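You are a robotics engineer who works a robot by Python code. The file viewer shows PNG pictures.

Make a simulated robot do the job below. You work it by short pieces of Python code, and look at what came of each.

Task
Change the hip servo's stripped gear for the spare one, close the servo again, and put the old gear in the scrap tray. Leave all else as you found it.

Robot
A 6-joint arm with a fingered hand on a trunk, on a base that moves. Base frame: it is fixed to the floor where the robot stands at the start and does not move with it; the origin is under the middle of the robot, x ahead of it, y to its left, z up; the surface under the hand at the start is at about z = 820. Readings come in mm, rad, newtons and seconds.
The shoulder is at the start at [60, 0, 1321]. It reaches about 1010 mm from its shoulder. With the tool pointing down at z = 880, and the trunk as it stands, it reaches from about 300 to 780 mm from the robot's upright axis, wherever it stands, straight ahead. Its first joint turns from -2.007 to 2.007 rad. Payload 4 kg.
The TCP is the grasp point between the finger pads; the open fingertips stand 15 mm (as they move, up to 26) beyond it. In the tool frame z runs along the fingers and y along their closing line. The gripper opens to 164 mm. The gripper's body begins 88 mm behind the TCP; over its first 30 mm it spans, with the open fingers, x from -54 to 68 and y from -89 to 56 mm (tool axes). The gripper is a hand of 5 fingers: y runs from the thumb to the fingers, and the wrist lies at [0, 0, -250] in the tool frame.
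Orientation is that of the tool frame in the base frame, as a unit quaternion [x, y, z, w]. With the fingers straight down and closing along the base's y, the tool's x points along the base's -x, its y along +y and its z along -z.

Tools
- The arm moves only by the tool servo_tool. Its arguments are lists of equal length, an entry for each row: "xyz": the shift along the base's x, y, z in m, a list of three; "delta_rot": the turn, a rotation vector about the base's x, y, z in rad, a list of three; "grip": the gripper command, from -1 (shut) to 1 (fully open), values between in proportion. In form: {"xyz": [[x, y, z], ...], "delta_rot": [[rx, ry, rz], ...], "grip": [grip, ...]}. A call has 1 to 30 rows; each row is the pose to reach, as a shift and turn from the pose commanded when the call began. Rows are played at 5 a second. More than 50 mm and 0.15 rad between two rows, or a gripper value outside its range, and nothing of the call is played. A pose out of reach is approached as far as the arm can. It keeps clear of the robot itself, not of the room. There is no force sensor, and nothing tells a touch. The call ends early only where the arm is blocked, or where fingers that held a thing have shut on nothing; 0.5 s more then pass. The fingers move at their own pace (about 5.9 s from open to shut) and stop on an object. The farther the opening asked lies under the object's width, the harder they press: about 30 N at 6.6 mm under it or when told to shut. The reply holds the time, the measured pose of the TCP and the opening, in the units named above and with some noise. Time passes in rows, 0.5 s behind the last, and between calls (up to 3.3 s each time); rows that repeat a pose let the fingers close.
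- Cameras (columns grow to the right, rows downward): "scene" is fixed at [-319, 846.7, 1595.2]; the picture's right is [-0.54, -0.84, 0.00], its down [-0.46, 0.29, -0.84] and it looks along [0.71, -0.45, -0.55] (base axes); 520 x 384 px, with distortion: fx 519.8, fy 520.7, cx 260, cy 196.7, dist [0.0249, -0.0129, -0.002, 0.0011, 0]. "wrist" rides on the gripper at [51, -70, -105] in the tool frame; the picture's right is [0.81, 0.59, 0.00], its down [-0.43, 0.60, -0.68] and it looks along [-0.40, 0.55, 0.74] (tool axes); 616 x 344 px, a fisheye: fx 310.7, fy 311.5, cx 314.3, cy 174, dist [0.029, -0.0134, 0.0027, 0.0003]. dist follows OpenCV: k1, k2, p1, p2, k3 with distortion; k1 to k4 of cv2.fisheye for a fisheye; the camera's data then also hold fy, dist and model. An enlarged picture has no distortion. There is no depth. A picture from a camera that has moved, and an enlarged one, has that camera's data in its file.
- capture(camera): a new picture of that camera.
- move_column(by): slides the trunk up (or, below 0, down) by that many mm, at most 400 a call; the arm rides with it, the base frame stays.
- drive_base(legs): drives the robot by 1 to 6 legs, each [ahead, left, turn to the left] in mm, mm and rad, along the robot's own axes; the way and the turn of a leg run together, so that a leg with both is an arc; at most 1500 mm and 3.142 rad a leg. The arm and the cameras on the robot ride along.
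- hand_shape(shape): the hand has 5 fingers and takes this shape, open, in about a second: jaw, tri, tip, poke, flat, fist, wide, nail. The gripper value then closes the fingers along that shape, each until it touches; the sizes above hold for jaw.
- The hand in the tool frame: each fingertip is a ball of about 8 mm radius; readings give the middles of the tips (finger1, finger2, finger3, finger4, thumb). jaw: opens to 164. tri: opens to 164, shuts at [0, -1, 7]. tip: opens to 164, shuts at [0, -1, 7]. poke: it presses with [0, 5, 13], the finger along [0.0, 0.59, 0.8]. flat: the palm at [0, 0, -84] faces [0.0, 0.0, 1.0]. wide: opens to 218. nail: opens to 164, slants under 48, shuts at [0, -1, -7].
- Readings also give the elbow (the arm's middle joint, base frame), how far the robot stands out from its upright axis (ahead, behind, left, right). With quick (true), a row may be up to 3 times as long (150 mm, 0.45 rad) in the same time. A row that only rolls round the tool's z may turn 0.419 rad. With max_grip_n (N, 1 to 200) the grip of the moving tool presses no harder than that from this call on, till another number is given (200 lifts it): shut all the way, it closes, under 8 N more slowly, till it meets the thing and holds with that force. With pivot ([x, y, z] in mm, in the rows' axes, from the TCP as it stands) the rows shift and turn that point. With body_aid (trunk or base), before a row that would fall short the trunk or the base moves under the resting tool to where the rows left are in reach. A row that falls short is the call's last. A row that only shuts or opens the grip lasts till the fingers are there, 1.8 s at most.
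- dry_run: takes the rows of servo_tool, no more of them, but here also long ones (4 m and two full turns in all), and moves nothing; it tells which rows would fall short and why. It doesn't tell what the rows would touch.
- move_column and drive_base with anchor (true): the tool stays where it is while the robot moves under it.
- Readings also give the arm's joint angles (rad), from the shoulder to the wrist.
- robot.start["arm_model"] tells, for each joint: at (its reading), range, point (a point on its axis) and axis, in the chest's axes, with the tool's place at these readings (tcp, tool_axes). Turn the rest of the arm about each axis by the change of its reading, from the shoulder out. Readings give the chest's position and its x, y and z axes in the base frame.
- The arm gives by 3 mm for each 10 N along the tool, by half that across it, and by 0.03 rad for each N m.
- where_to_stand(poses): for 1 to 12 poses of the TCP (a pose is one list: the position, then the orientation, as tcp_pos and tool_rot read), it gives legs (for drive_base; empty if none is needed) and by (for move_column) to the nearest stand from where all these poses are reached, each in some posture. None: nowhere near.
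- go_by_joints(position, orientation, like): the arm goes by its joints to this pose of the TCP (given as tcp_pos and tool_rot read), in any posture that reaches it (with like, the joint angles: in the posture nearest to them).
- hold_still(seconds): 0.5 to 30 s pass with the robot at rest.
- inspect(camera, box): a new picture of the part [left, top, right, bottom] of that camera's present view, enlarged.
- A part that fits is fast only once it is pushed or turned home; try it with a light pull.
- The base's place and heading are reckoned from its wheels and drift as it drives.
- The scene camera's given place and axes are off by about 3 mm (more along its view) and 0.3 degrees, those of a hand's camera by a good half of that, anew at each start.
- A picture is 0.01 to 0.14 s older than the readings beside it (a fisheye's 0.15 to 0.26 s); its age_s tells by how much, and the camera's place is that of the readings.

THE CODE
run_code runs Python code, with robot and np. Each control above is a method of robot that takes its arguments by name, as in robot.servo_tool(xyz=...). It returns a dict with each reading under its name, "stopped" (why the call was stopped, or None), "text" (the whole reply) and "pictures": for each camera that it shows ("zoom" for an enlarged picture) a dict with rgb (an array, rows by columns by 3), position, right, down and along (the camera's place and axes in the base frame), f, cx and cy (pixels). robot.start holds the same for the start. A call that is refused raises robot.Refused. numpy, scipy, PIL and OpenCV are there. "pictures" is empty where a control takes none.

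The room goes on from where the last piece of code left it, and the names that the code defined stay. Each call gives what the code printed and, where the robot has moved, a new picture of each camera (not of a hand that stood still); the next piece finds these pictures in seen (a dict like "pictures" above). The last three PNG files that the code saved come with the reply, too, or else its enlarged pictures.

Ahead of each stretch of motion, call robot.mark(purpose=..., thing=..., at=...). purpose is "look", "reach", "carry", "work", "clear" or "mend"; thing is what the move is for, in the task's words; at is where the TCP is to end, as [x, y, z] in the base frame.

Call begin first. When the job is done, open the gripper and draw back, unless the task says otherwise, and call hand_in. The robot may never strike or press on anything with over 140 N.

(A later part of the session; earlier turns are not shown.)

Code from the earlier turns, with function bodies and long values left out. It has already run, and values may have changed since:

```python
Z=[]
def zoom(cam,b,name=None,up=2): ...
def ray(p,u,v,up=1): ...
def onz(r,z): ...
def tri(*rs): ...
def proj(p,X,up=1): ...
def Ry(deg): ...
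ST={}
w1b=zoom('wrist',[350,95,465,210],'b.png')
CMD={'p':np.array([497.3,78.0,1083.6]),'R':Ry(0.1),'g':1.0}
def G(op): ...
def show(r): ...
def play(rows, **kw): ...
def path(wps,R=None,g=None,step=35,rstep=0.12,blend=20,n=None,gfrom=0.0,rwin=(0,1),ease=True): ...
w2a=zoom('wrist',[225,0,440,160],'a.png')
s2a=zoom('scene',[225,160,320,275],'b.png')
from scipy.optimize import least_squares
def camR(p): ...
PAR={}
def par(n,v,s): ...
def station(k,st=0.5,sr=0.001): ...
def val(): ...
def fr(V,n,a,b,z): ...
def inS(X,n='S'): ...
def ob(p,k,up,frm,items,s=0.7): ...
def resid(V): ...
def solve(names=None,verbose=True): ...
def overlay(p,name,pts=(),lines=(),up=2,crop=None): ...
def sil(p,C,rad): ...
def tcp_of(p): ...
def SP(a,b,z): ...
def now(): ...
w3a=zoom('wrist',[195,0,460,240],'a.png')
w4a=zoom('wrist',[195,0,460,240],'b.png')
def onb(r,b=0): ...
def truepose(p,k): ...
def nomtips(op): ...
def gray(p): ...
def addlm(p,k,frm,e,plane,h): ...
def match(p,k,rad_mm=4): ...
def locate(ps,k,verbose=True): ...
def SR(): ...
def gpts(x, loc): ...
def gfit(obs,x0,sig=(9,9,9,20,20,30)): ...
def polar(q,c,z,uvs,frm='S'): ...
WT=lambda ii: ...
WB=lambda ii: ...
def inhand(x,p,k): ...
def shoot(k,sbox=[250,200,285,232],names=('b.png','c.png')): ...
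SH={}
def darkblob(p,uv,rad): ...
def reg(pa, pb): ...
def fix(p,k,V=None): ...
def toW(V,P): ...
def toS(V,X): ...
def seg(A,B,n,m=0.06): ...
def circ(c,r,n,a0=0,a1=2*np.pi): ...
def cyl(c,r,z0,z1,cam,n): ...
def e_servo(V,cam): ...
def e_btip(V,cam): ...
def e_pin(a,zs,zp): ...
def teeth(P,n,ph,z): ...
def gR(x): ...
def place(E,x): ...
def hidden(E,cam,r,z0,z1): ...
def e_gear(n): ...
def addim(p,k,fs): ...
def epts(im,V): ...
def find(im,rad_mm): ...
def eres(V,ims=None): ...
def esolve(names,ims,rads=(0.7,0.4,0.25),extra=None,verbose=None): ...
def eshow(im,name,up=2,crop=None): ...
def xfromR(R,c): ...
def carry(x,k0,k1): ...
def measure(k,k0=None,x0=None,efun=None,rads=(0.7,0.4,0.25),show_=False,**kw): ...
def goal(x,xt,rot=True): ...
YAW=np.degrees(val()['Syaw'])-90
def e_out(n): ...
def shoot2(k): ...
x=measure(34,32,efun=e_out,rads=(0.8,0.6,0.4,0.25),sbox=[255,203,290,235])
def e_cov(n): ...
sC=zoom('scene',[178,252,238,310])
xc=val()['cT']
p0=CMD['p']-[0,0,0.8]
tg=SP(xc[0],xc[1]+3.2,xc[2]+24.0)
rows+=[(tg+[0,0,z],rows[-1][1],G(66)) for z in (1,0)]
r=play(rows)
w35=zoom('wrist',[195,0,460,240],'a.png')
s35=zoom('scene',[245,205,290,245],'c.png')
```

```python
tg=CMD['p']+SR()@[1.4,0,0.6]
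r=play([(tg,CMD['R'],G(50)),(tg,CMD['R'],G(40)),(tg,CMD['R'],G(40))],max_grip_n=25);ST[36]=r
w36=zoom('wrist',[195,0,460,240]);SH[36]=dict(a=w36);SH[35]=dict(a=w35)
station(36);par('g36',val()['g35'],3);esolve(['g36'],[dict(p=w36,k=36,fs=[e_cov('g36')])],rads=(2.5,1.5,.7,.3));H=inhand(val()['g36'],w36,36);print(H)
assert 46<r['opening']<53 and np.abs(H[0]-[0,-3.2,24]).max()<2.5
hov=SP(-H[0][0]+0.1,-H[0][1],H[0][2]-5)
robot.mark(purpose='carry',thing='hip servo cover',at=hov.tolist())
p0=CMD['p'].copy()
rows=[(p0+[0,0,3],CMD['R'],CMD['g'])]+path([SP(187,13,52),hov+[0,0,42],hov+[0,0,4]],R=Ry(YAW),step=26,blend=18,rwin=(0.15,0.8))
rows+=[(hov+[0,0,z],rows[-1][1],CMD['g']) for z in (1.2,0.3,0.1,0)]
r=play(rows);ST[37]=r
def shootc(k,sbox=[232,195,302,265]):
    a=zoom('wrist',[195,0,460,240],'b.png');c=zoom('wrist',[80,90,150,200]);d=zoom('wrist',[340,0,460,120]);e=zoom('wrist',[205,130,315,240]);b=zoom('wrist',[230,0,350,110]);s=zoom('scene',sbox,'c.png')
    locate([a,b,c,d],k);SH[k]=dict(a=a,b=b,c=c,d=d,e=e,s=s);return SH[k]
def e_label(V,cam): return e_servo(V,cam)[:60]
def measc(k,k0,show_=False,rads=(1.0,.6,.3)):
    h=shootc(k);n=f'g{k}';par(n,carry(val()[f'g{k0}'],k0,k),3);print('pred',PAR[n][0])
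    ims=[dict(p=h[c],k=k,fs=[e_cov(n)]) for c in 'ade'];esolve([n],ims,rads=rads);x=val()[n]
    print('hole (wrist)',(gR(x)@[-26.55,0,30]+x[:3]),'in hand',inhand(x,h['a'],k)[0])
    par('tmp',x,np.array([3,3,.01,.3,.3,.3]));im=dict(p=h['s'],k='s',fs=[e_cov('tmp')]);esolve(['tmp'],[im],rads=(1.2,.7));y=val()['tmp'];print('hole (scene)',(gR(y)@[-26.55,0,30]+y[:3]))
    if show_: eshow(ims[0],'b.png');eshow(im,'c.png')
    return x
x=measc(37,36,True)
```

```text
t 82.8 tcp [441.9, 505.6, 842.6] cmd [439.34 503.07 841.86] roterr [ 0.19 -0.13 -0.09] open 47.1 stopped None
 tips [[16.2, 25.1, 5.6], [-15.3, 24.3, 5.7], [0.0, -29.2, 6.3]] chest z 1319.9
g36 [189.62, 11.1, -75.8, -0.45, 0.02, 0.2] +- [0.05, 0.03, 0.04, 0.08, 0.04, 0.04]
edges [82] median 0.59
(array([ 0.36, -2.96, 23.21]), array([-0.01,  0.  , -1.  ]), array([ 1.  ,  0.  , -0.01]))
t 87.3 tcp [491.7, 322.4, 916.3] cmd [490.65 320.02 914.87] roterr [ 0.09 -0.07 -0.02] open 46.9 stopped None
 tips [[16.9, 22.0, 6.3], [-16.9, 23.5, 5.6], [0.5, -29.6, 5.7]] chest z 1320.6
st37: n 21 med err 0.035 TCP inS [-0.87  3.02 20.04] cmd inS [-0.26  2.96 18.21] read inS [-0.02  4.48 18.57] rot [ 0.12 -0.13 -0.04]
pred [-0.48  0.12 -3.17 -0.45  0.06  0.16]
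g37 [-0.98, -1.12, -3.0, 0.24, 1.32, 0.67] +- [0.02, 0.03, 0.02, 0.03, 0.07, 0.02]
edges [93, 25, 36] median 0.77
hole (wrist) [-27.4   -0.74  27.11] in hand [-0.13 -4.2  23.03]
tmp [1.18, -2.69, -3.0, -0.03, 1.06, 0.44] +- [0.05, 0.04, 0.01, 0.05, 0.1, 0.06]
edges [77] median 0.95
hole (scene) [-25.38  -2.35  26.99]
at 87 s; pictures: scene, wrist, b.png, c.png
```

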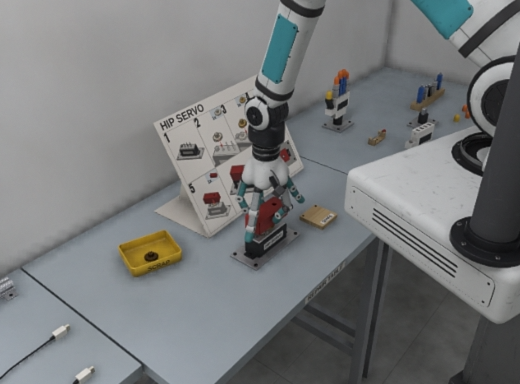

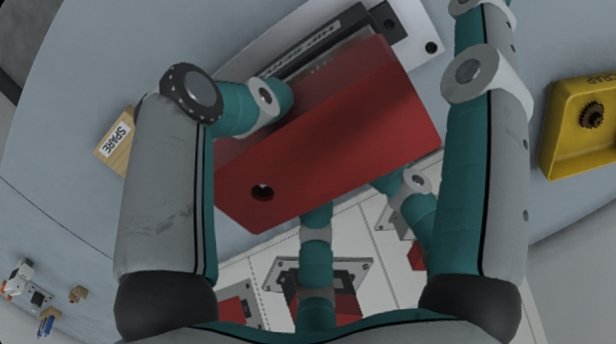

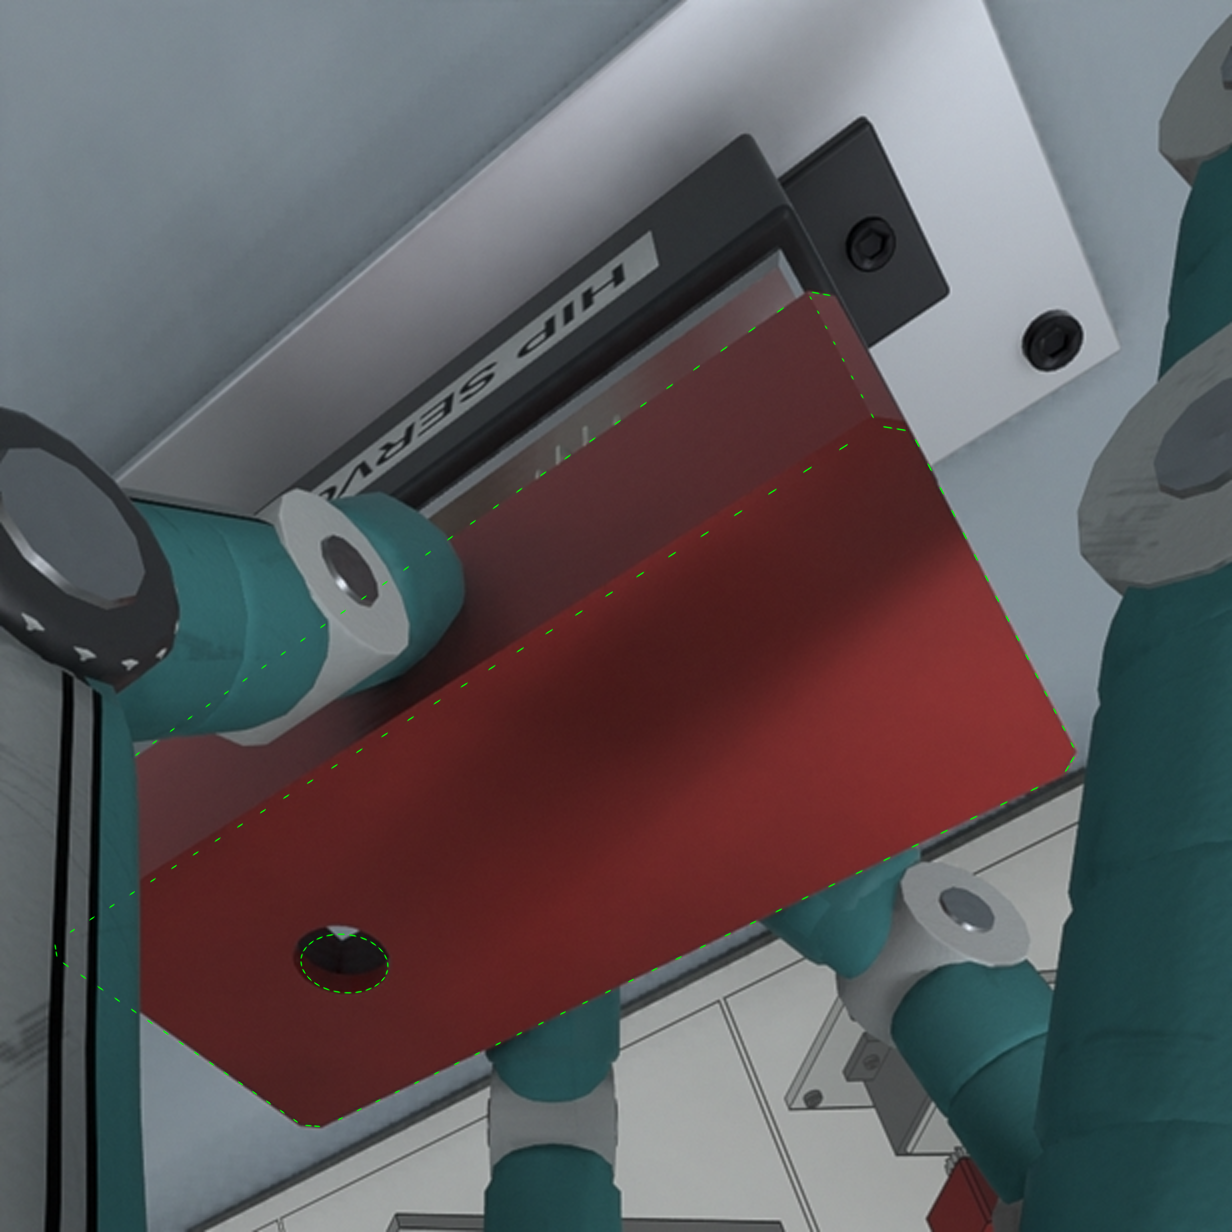

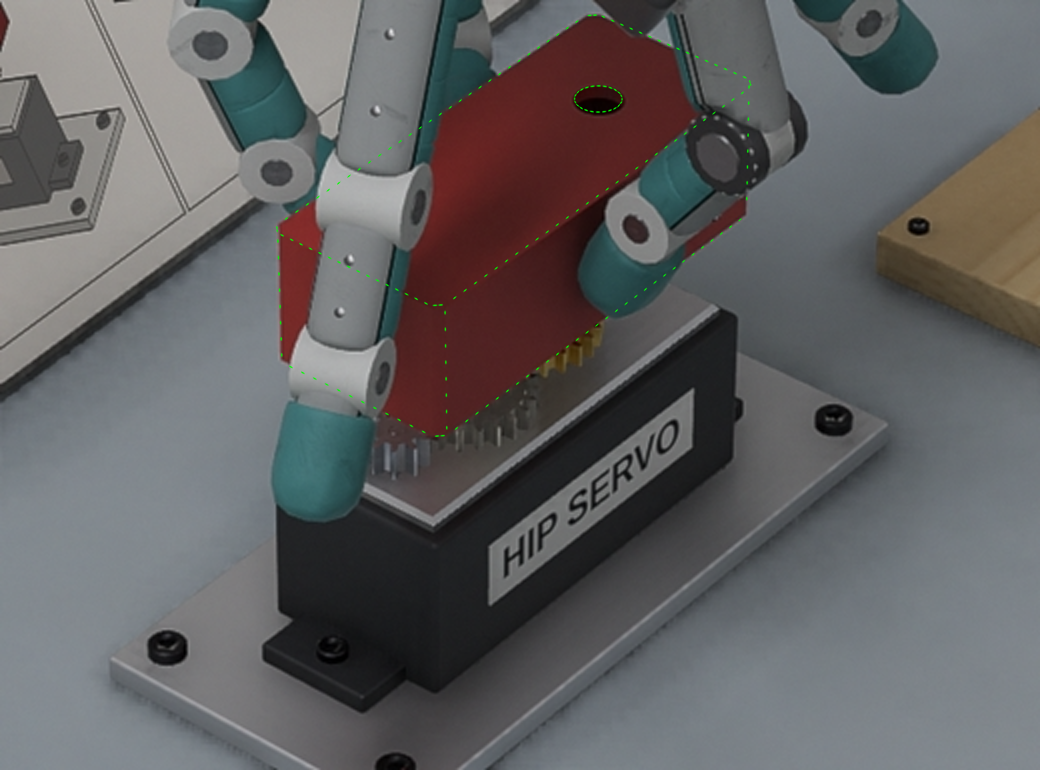

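```python
print(r['fingertips'])
PAR['GC'][0][4]=5.4
L,W,ch,Hc_,rh_,ah=val()['GC']
pts=np.array([[L-ch,-W,0],[L-ch,-W,Hc_],[L,W-ch,Hc_],[L-ch,W,Hc_],[-L+ch,W,Hc_],[-L,W-ch,Hc_],[ah,0,Hc_]]);uv=np.array([(808,291),(868,416),(1077,750),(1065,773),(323,1128),(300,1126),(341,958)])
q=fix(SH[37]['a'],37);V=val()
s=least_squares(lambda x:(proj(q,toW(V,pts@gR(x).T+x[:3]),2)-uv).ravel(),V['g37']);print(s.x,s.fun)
par('g37',s.x,3);h=SH[37];ims=[dict(p=h[c],k=37,fs=[e_cov('g37')]) for c in 'ade'];esolve(['g37'],ims,rads=(.7,.5,.3));x=val()['g37'];print(inhand(x,h['a'],37),gR(x)@[-26.55,0,30]+x[:3])
par('tmp',x,np.array([3,3,.01,.3,.3,.3]));im=dict(p=h['s'],k='s',fs=[e_cov('tmp')]);esolve(['tmp'],[im],rads=(1.2,.7))
eshow(ims[0],'b.png')
# reference: the cover as held while still seated
locate([w4a],4);par('g4',[0,0,-32.16,0,0,0],3);esolve(['g4'],[dict(p=w4a,k=4,fs=[e_cov('g4')])]);print(inhand(val()['g4'],w4a,4))
```

```text
[[94.3, -31.1, 2.4], [16.9, 22.0, 6.3], [-16.9, 23.5, 5.6], [-95.8, -31.2, 2.8], [0.5, -29.6, 5.7]]
[-0.81 -0.51 -3.17 -0.07 -0.74  0.28] [-0.81 -0.08  0.72 -1.88 -0.16  0.99 -0.97  0.95 -0.64 -0.72  0.71 -0.93  1.15  1.97]
g37 [-0.88, -0.81, -3.03, 0.09, -0.39, 0.53] +- [0.01, 0.01, 0.02, 0.02, 0.02, 0.01]
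edges [136, 34, 60] median 0.37
(array([-0.04, -3.89, 23.06]), array([ 0., -0., -1.]), array([1.  , 0.01, 0.  ])) [-27.38  -1.26  27.01]
tmp [1.48, -2.45, -3.03, -0.26, -0.13, 0.27] +- [0.04, 0.04, 0.01, 0.05, 0.06, 0.05]
edges [106] median 0.54
st4: n 5 med err 0.022 TCP inS [ 0.99  3.1  -7.08] cmd inS [-0.26  2.96 18.21] read inS [ 0.98  3.36 -6.67] rot [-0.15  0.27 -0.11]
g4 [0.02, 0.08, -32.17, -0.04, 0.01, -0.03] +- [0.02, 0.02, 0.03, 0.03, 0.03, 0.02]
edges [111] median 0.28
(array([-0.95, -2.88, 25.11]), array([-0.  , -0.01, -1.  ]), array([ 1., -0., -0.]))
at 87 s; pictures: b.png
```

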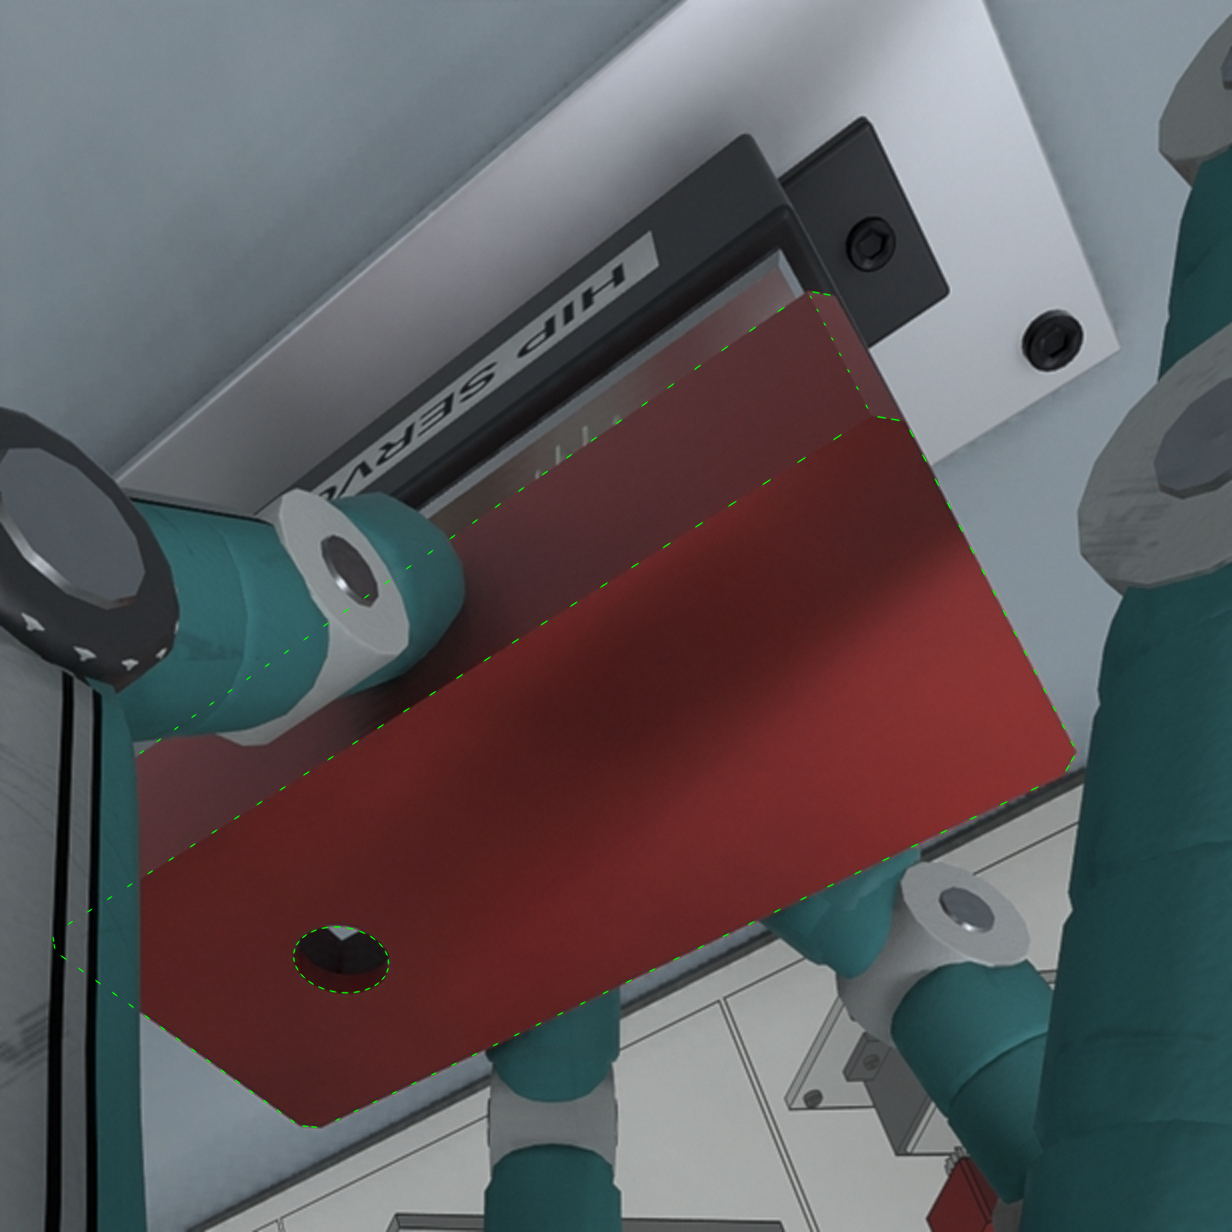

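```python
x=val()['g37'].copy();x[2]=-4.8;x[:2]+=[0.1,0.1]
p,R=goal(x,[0,0.05,-15,0,0,0])
r=play(path([p+[0,0,7],p],R=R,n=6,blend=2));r=robot.hold_still(seconds=0.5);ST[38]=r
x=measc(38,37,rads=(.6,.4,.3))
```

```text
t 88.7 tcp [492.3, 322.1, 906.2] cmd [491.26 321.05 904.64] roterr [ 0.25 -0.12 -0.04] open 46.9 stopped None
 tips [[16.9, 22.0, 6.3], [-16.9, 23.5, 5.6], [0.5, -29.6, 5.7]] chest z 1320.6
st38: n 16 med err 0.024 TCP inS [-0.31  3.74  9.08] cmd inS [0.52 3.87 7.99] read inS [1.05 3.57 9.05] rot [0.35 0.33 0.46]
pred [ -0.2   -0.23 -13.97  -0.28  -0.03   0.03]
g38 [-0.18, -0.31, -13.97, -0.2, 0.01, -0.08] +- [0.01, 0.02, 0.02, 0.02, 0.02, 0.01]
edges [124, 35, 61] median 0.4
hole (wrist) [-26.84  -0.26  15.93] in hand [-0.02 -3.97 23.07]
tmp [0.05, -0.21, -13.98, -0.45, 0.1, -0.35] +- [0.03, 0.04, 0.01, 0.05, 0.07, 0.04]
edges [104] median 0.41
hole (scene) [-26.73  -0.    15.82]
at 89 s; pictures: scene, wrist, b.png, c.png
```

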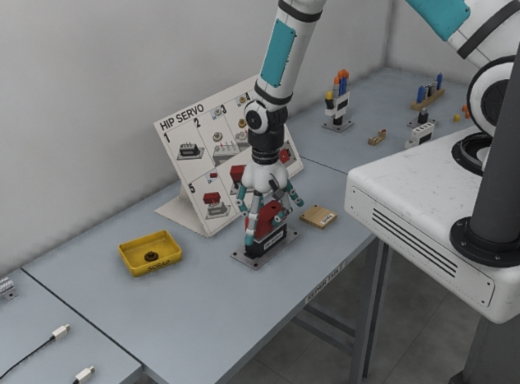

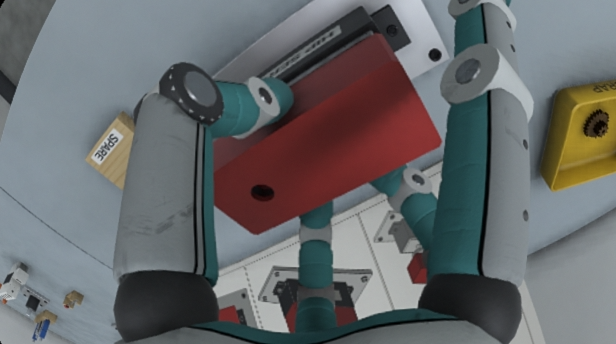

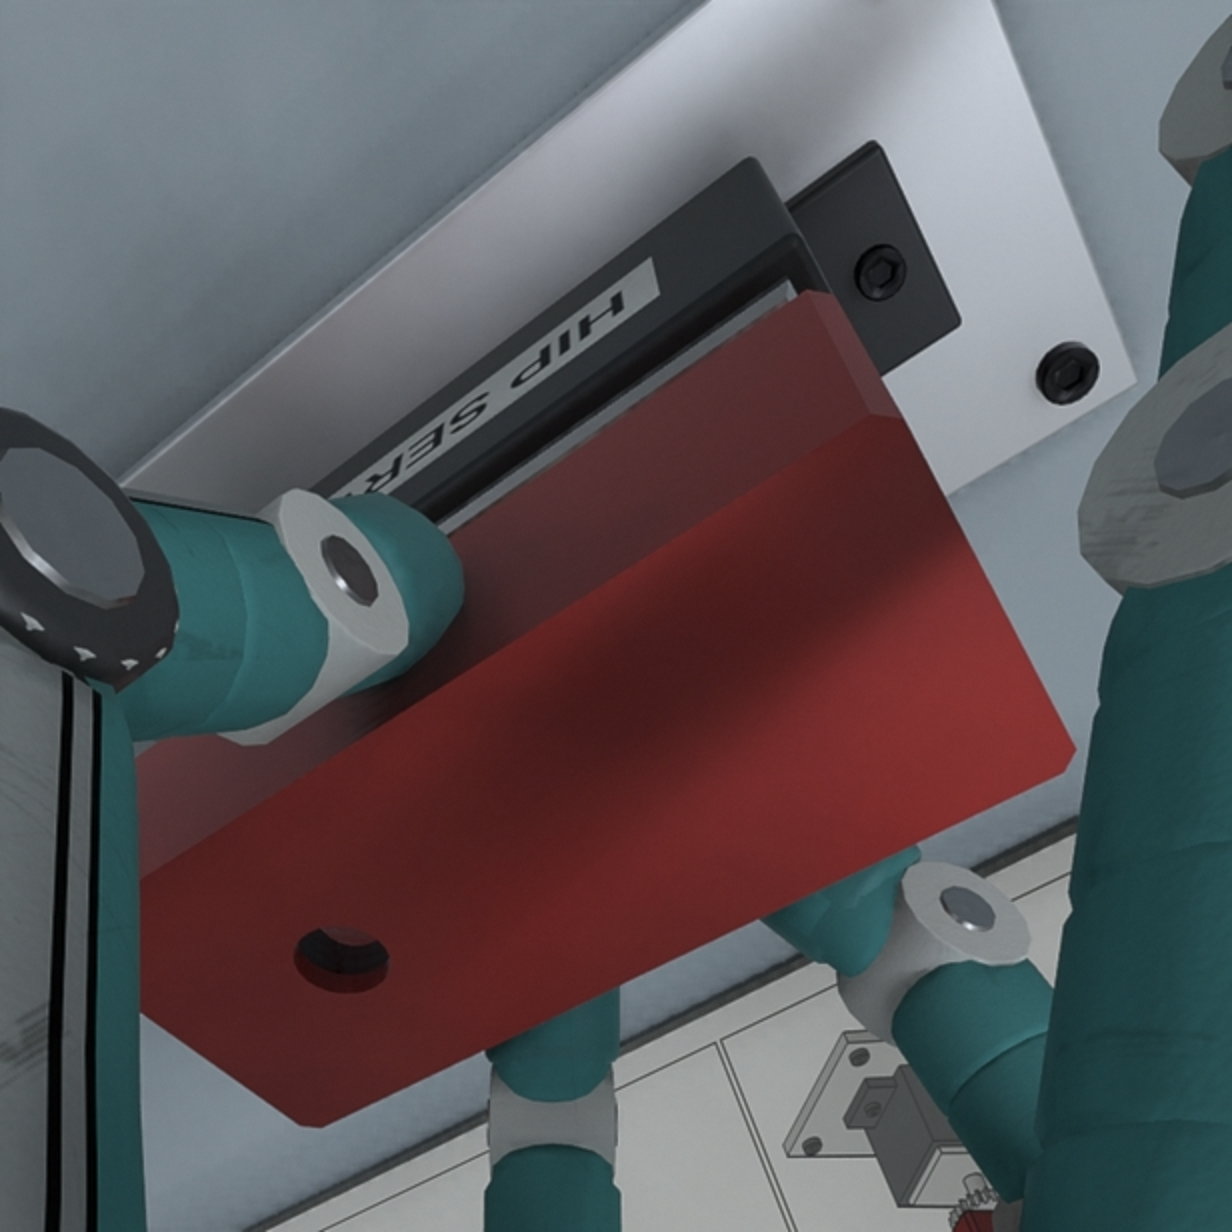

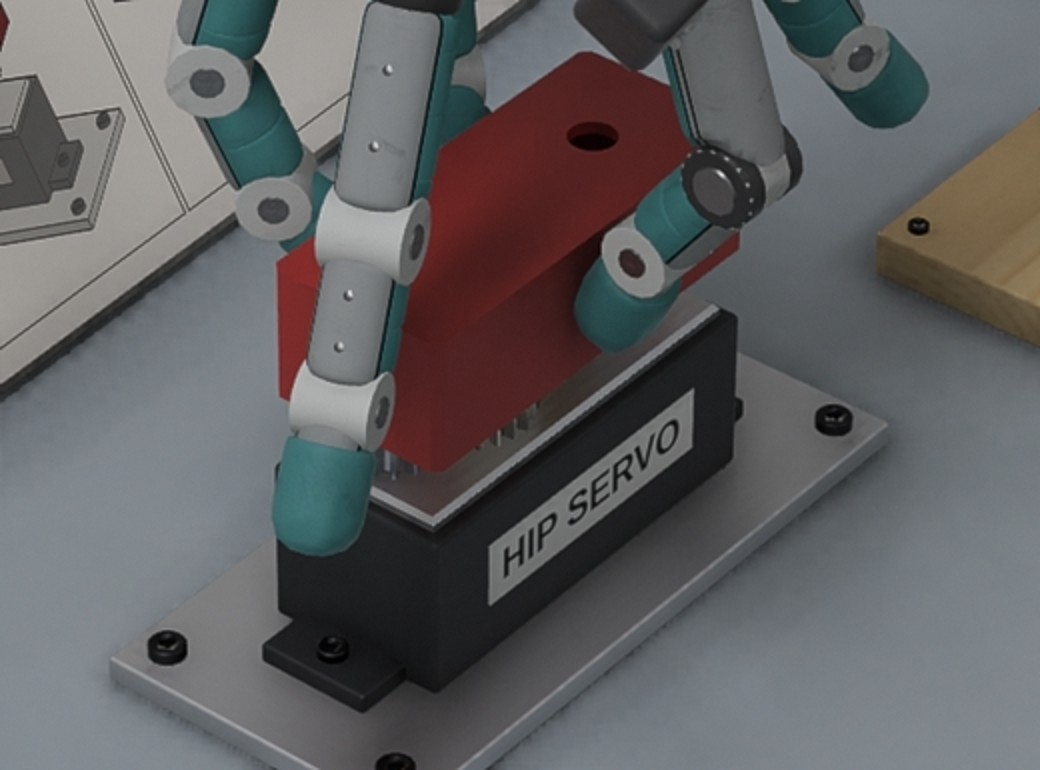

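```python
p0=CMD['p']+SR()@[0.2,0.2,0]
robot.mark(purpose='work',thing='hip servo cover',at=(p0-[0,0,18.5]).tolist())
r=play([(p0-[0,0,z],CMD['R'],CMD['g']) for z in (1.2,2.6,4,5.6,8,11,13.5,15,16.2,17.3,18.2,18.6,18.7)]);ST[39]=r
x=measc(39,38,rads=(.8,.5,.3))
```

```text
t 92.0 tcp [491.4, 323.4, 888.4] cmd [491.39 321.31 885.94] roterr [ 0.25 -0.12 -0.04] open 46.2 stopped None
 tips [[16.9, 22.0, 6.3], [-16.9, 23.5, 5.6], [-0.2, -31.4, 6.8]] chest z 1320.6
st39: n 15 med err 0.019 TCP inS [ 0.18  4.45 -8.1 ] cmd inS [  0.72   4.07 -10.71] read inS [-0.81  5.13 -8.77] rot [0.34 0.23 0.45]
pred [  0.29   0.44 -31.16  -0.16  -0.08  -0.07]
g39 [0.35, 0.18, -31.15, -0.11, 0.1, -0.16] +- [0.01, 0.01, 0.02, 0.02, 0.02, 0.01]
edges [120, 31, 52] median 0.31
hole (wrist) [-26.25   0.31  -1.21] in hand [ 0.04 -4.22 23.06]
tmp [0.95, -0.26, -31.15, -0.26, 0.23, -0.36] +- [0.06, 0.04, 0.01, 0.05, 0.06, 0.06]
edges [89] median 0.63
hole (scene) [-25.73   0.03  -1.27]
at 92 s; pictures: scene, wrist, b.png, c.png
```

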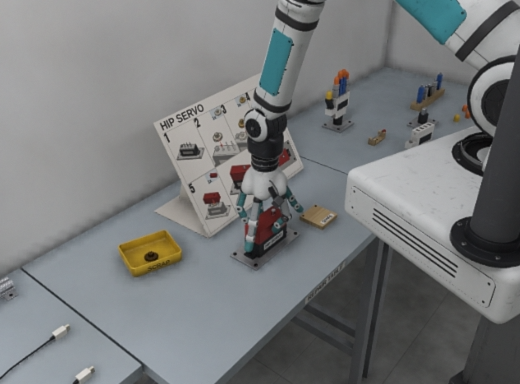

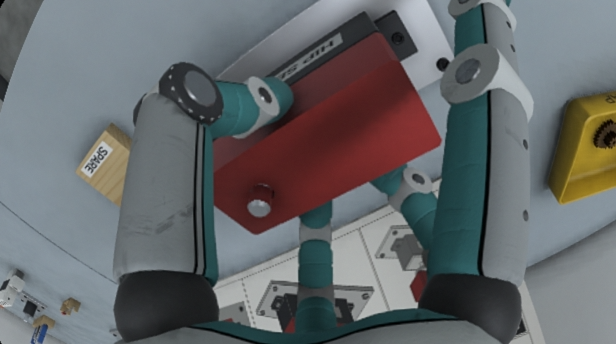

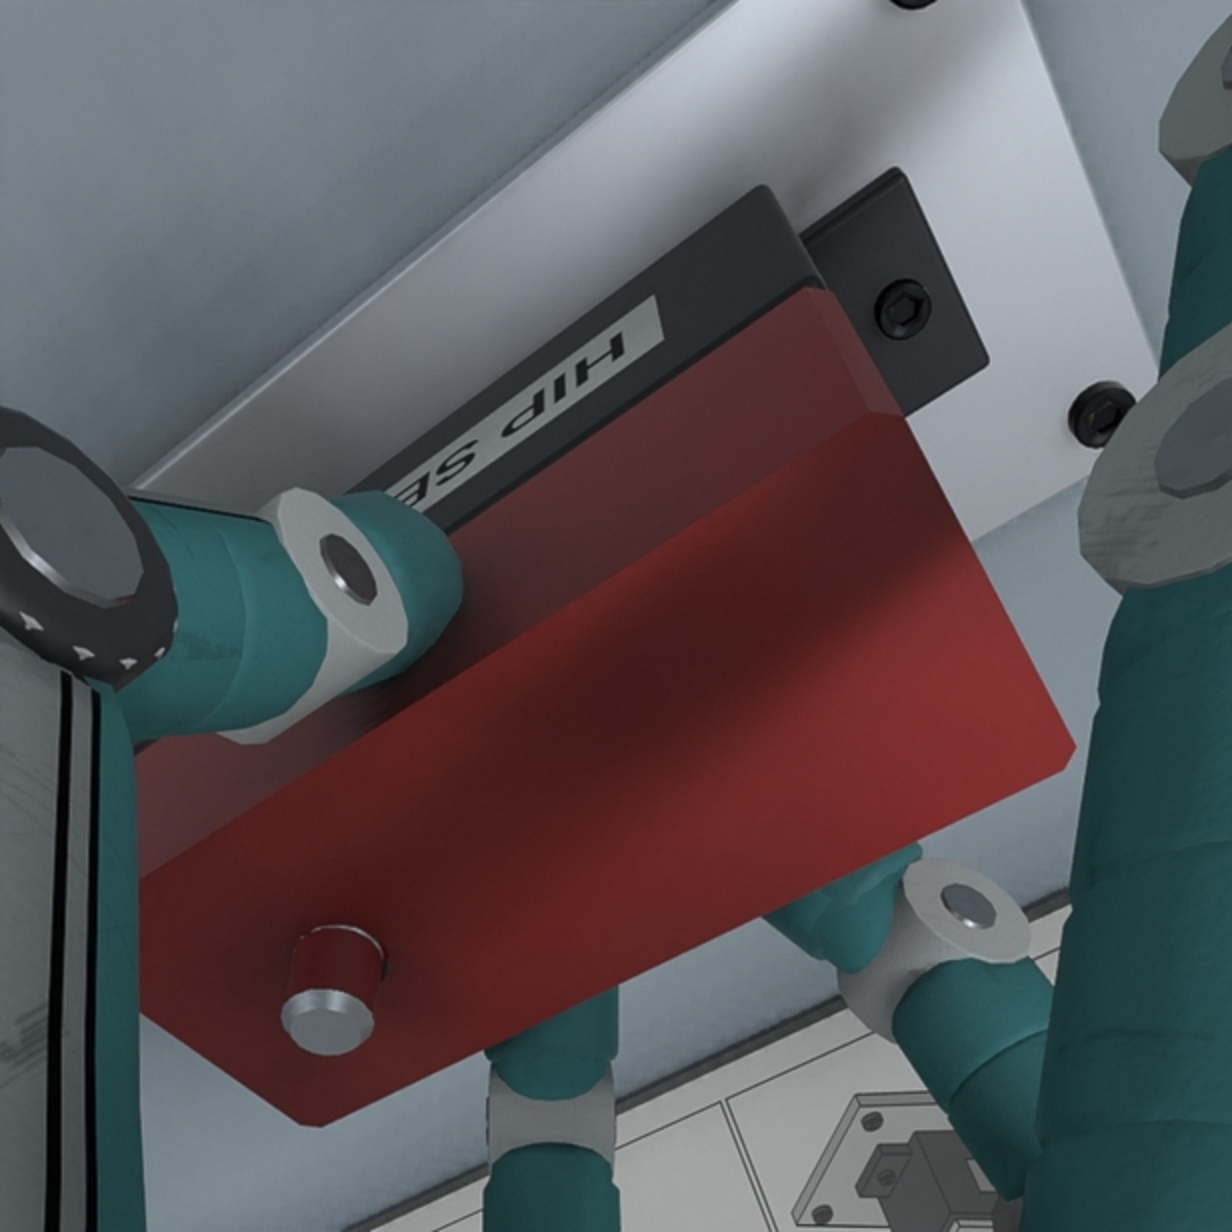

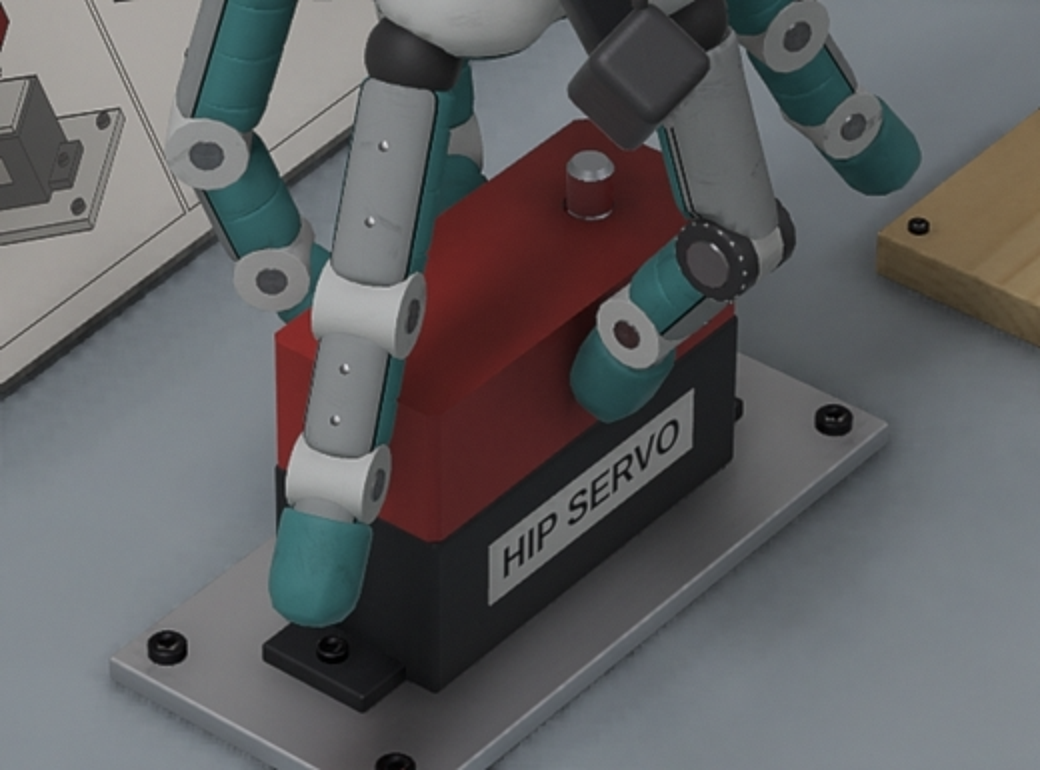

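```python
p0=CMD['p']+SR()@[-0.3,-0.15,0]
robot.mark(purpose='work',thing='hip servo cover',at=(p0-[0,0,5]).tolist())
r=play([(p0-[0,0,z],CMD['R'],CMD['g']) for z in (1,2.2,3.4,4.5,5,5.1)]);ST[40]=r
x=measc(40,39,rads=(.8,.5,.3))
```

```text
t 93.2 tcp [493.7, 322.8, 888.3] cmd [491.34 320.97 880.84] roterr [ 0.41 -0.09 -0.2 ] open 46.4 stopped None
 tips [[17.7, 22.8, 6.3], [-16.9, 23.5, 5.6], [-0.2, -31.4, 6.8]] chest z 1319.5
st40: n 13 med err 0.023 TCP inS [-0.2   4.63 -9.55] cmd inS [  0.42   3.92 -15.81] read inS [-0.18  5.6  -9.01] rot [0.4  0.26 0.45]
pred [  0.     0.36 -32.6   -0.18   0.11  -0.17]
g40 [0.02, -0.0, -32.03, -0.11, 0.01, -0.16] +- [0.01, 0.02, 0.02, 0.02, 0.02, 0.01]
edges [115, 31, 38] median 0.33
hole (wrist) [-26.59   0.07  -2.08] in hand [ 0.07 -4.59 22.5 ]
tmp [0.03, -0.1, -32.04, -0.05, 0.07, -0.12] +- [0.06, 0.04, 0.01, 0.06, 0.06, 0.06]
edges [91] median 0.33
hole (scene) [-26.54  -0.01  -2.06]
at 93 s; pictures: scene, wrist, b.png, c.png
```

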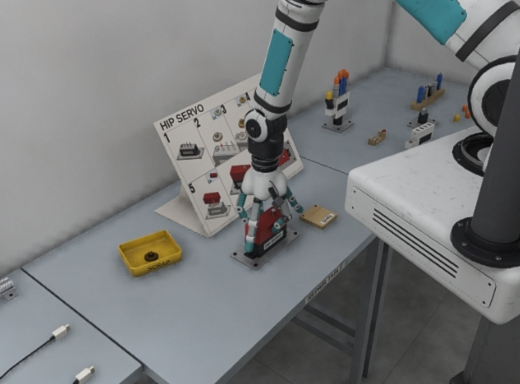

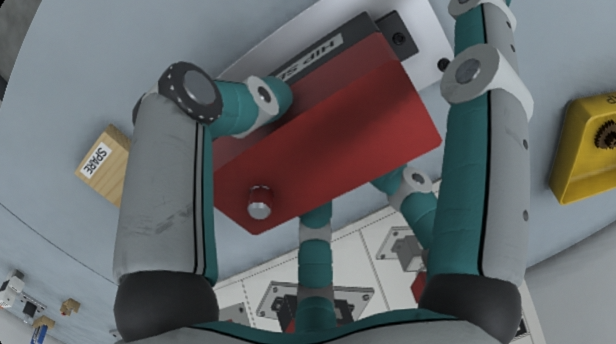

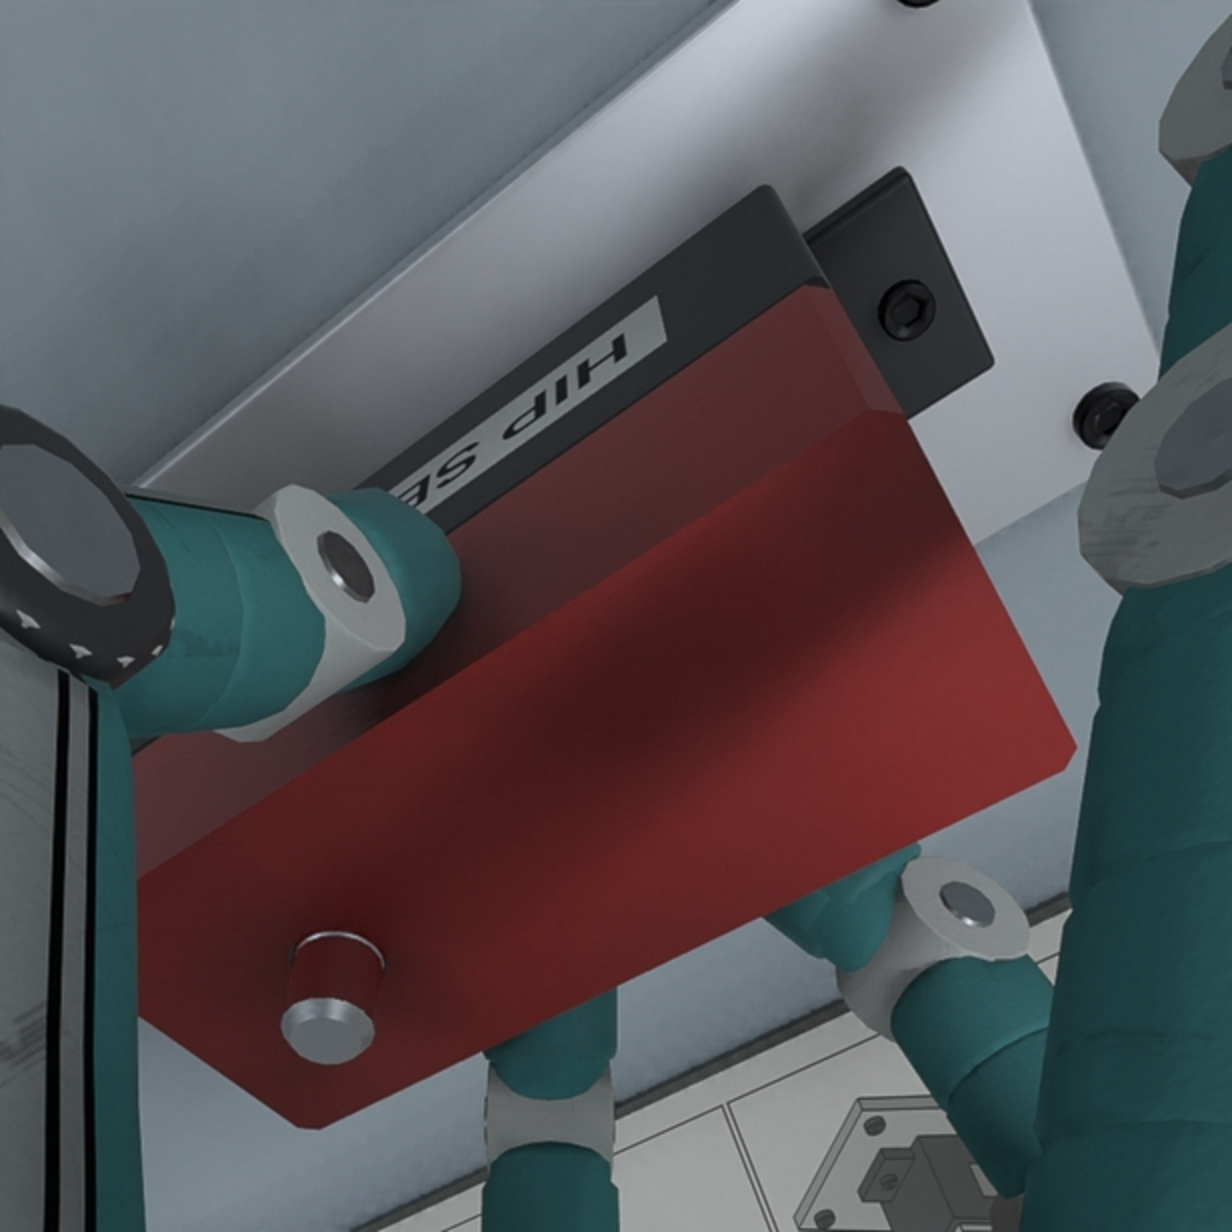

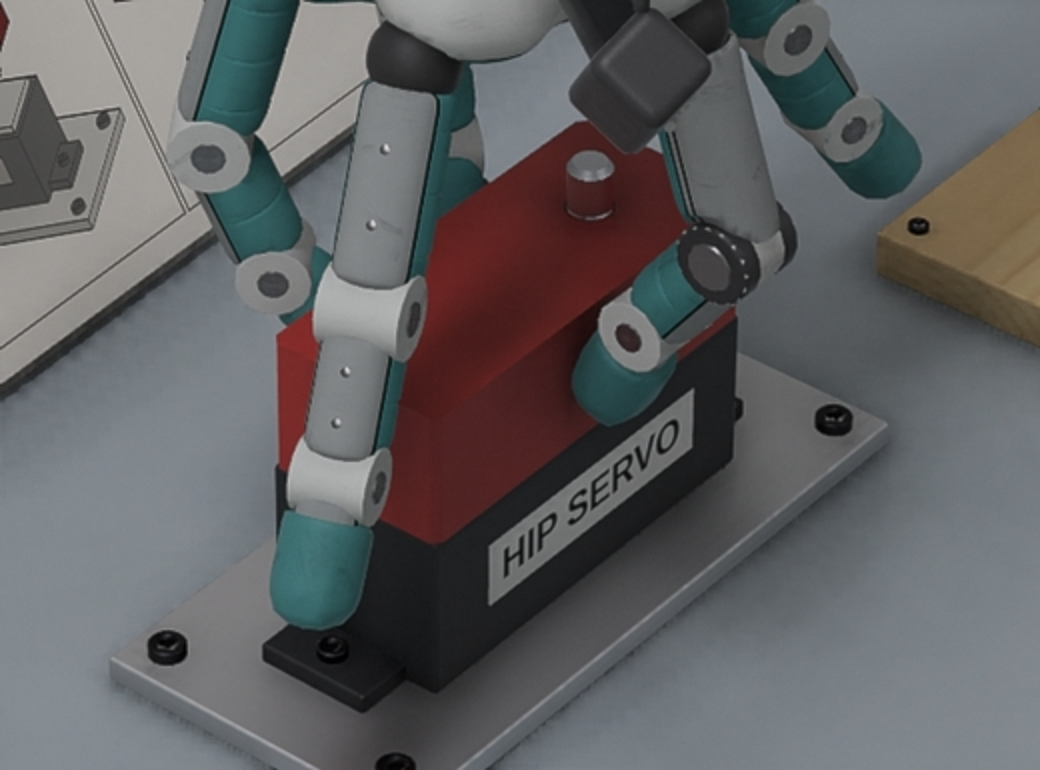

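```python
p0=CMD['p'].copy()
robot.mark(purpose='work',thing='hip servo cover',at=(p0+[0,0,8.2]).tolist())
r=play([(p0+[0,0,z],CMD['R'],CMD['g']) for z in (2.5,5,6.8,7.8,8.15,8.2)]);ST[41]=r
x=measc(41,39,rads=(1.2,.8,.5,.3))
```

```text
t 94.5 tcp [493.8, 321.7, 888.4] cmd [491.34 320.97 889.04] roterr [ 0.43 -0.25 -0.2 ] open 46.4 stopped None
 tips [[17.7, 22.8, 6.3], [-16.9, 23.5, 5.6], [-0.2, -31.4, 6.8]] chest z 1320.3
st41: n 14 med err 0.013 TCP inS [-0.19  4.43 -8.59] cmd inS [ 0.42  3.92 -7.61] read inS [ 0.22  5.51 -7.88] rot [0.41 0.25 0.41]
pred [  0.01   0.16 -31.64  -0.19   0.1   -0.12]
g41 [0.02, -0.05, -32.0, -0.09, -0.08, -0.16] +- [0.01, 0.02, 0.02, 0.02, 0.02, 0.01]
edges [118, 34, 37] median 0.32
hole (wrist) [-26.58  -0.01  -2.04] in hand [ 0.05 -4.43 23.42]
tmp [0.09, -0.13, -32.0, -0.09, 0.09, -0.15] +- [0.06, 0.04, 0.01, 0.06, 0.07, 0.06]
edges [88] median 0.35
hole (scene) [-26.5   -0.02  -2.04]
at 95 s; pictures: scene, wrist, b.png, c.png
```

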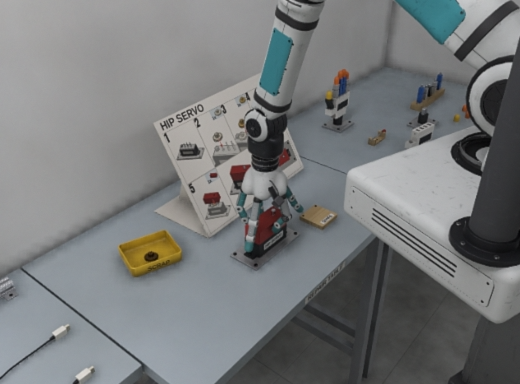

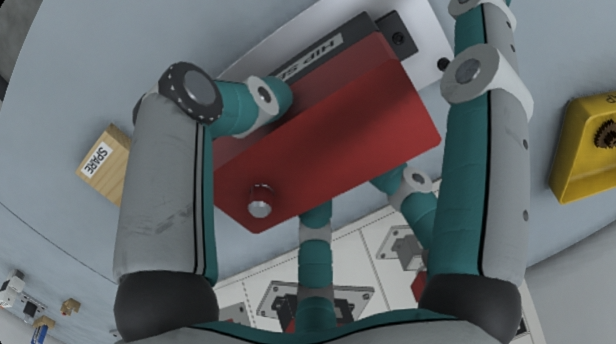

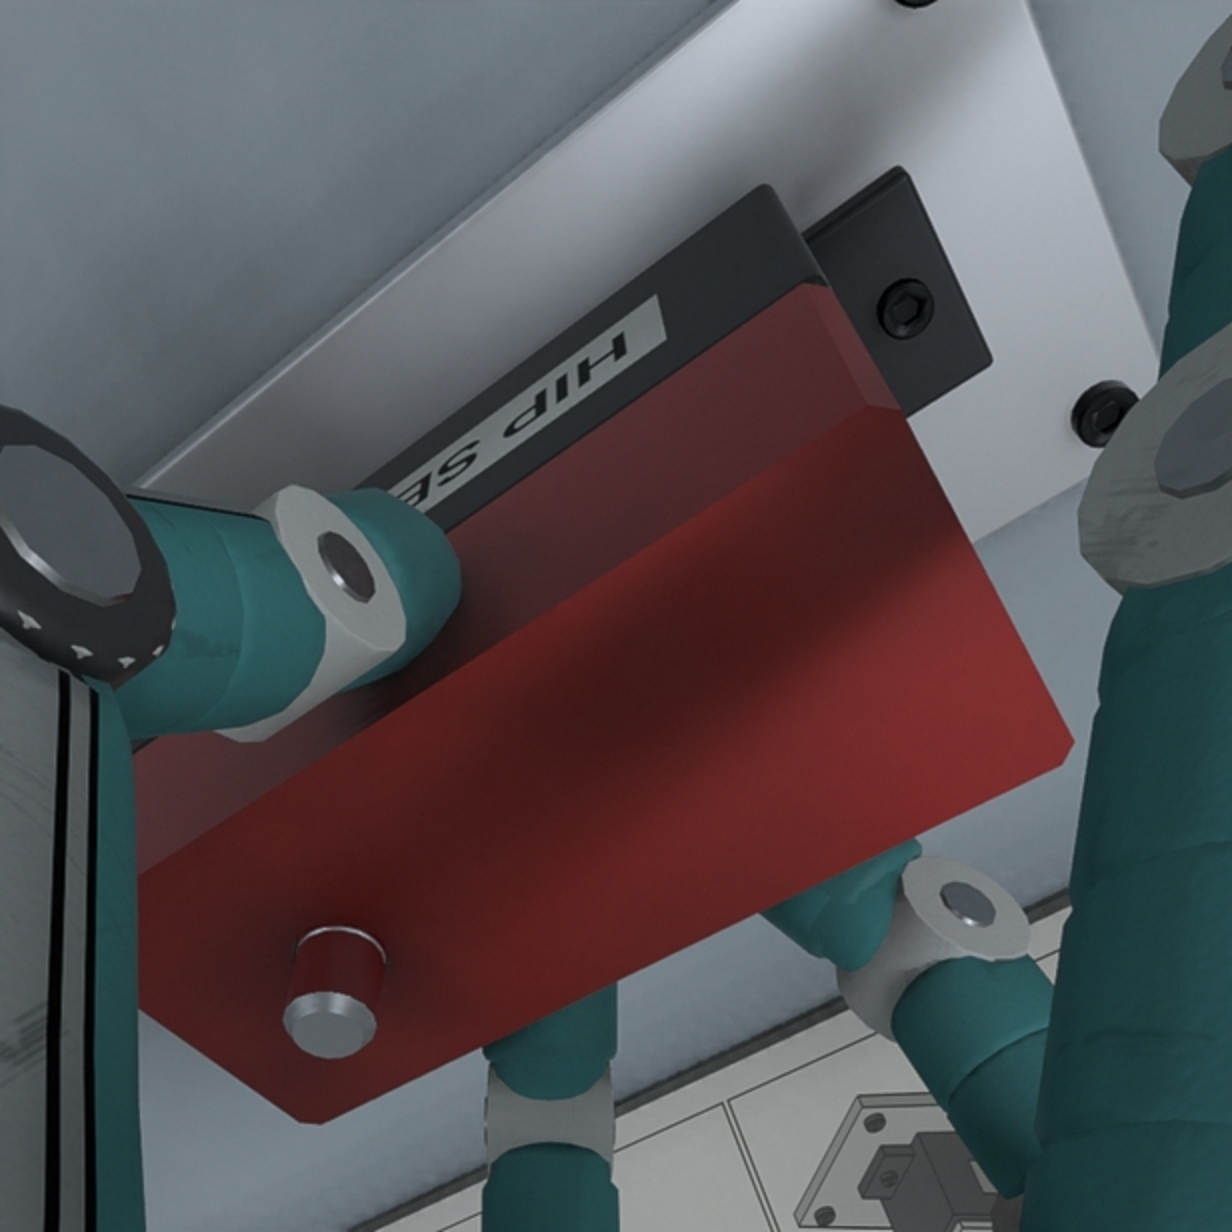

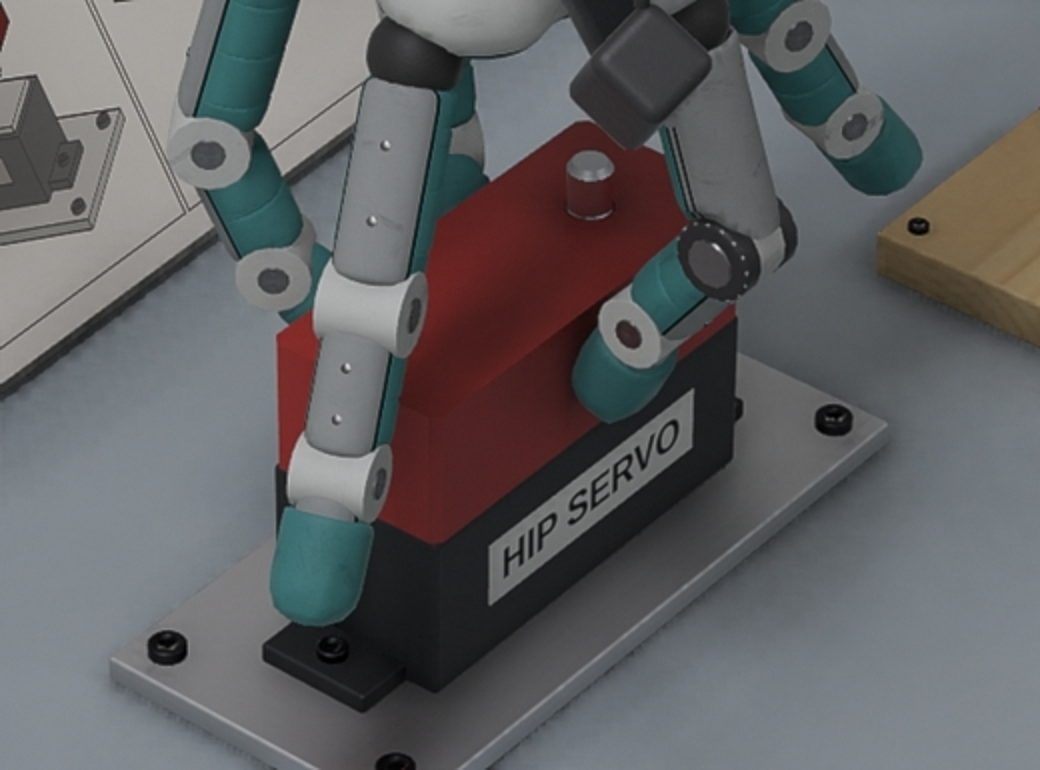

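```python
p0=CMD['p']-[0,0,1.3];end=p0+[-15,-45,165]
robot.mark(purpose='clear',thing='hip servo cover',at=end.tolist())
rows=[(p0,CMD['R'],G(46)),(p0,CMD['R'],G(68))]+[(p0+d,CMD['R'],1.0) for d in np.array([[0,0,5],[0,0,16],[0,0,32],[0,0,52],[-2,-5,74],[-5,-14,97],[-8,-24,119],[-11,-33,138],[-13,-40,153],[-14.5,-44,162],[-15,-45,165],[-15,-45,165]])]
r=play(rows);ST[42]=r
sF=zoom('scene',[220,190,310,275],'a.png');zoom('scene',[105,215,200,290],'b.png');wF=zoom('wrist',[260,0,420,120],'c.png')
for nm,p in (('start',Z[1]),('end',sF)):
    par('tmp',[0,0,-32.1,0,0,0],np.array([.1,.1,2,.5,.5,.5]));print(nm);esolve(['tmp'],[dict(p=p,k='s',fs=[e_cov('tmp')])],rads=(1,.7))
```

```text
t 98.2 tcp [478.2, 278.6, 1054.3] cmd [ 476.34  275.97 1052.74] roterr [-0.03  0.08 -0.14] open 163.9 stopped None
 tips [[52.8, 73.3, 7.3], [-53.3, 73.2, 6.8], [0.1, -90.4, 6.0]] chest z 1320.8
start
tmp [-0.04, 0.06, -32.36, -0.13, 0.22, -0.07] +- [0.08, 0.06, 0.07, 0.03, 0.05, 0.03]
edges [175] median 0.35
end
tmp [-0.03, 0.04, -32.36, -0.15, 0.23, -0.26] +- [0.08, 0.06, 0.07, 0.03, 0.05, 0.03]
edges [175] median 0.32
at 98 s; pictures: scene, wrist, a.png, b.png, c.png
```

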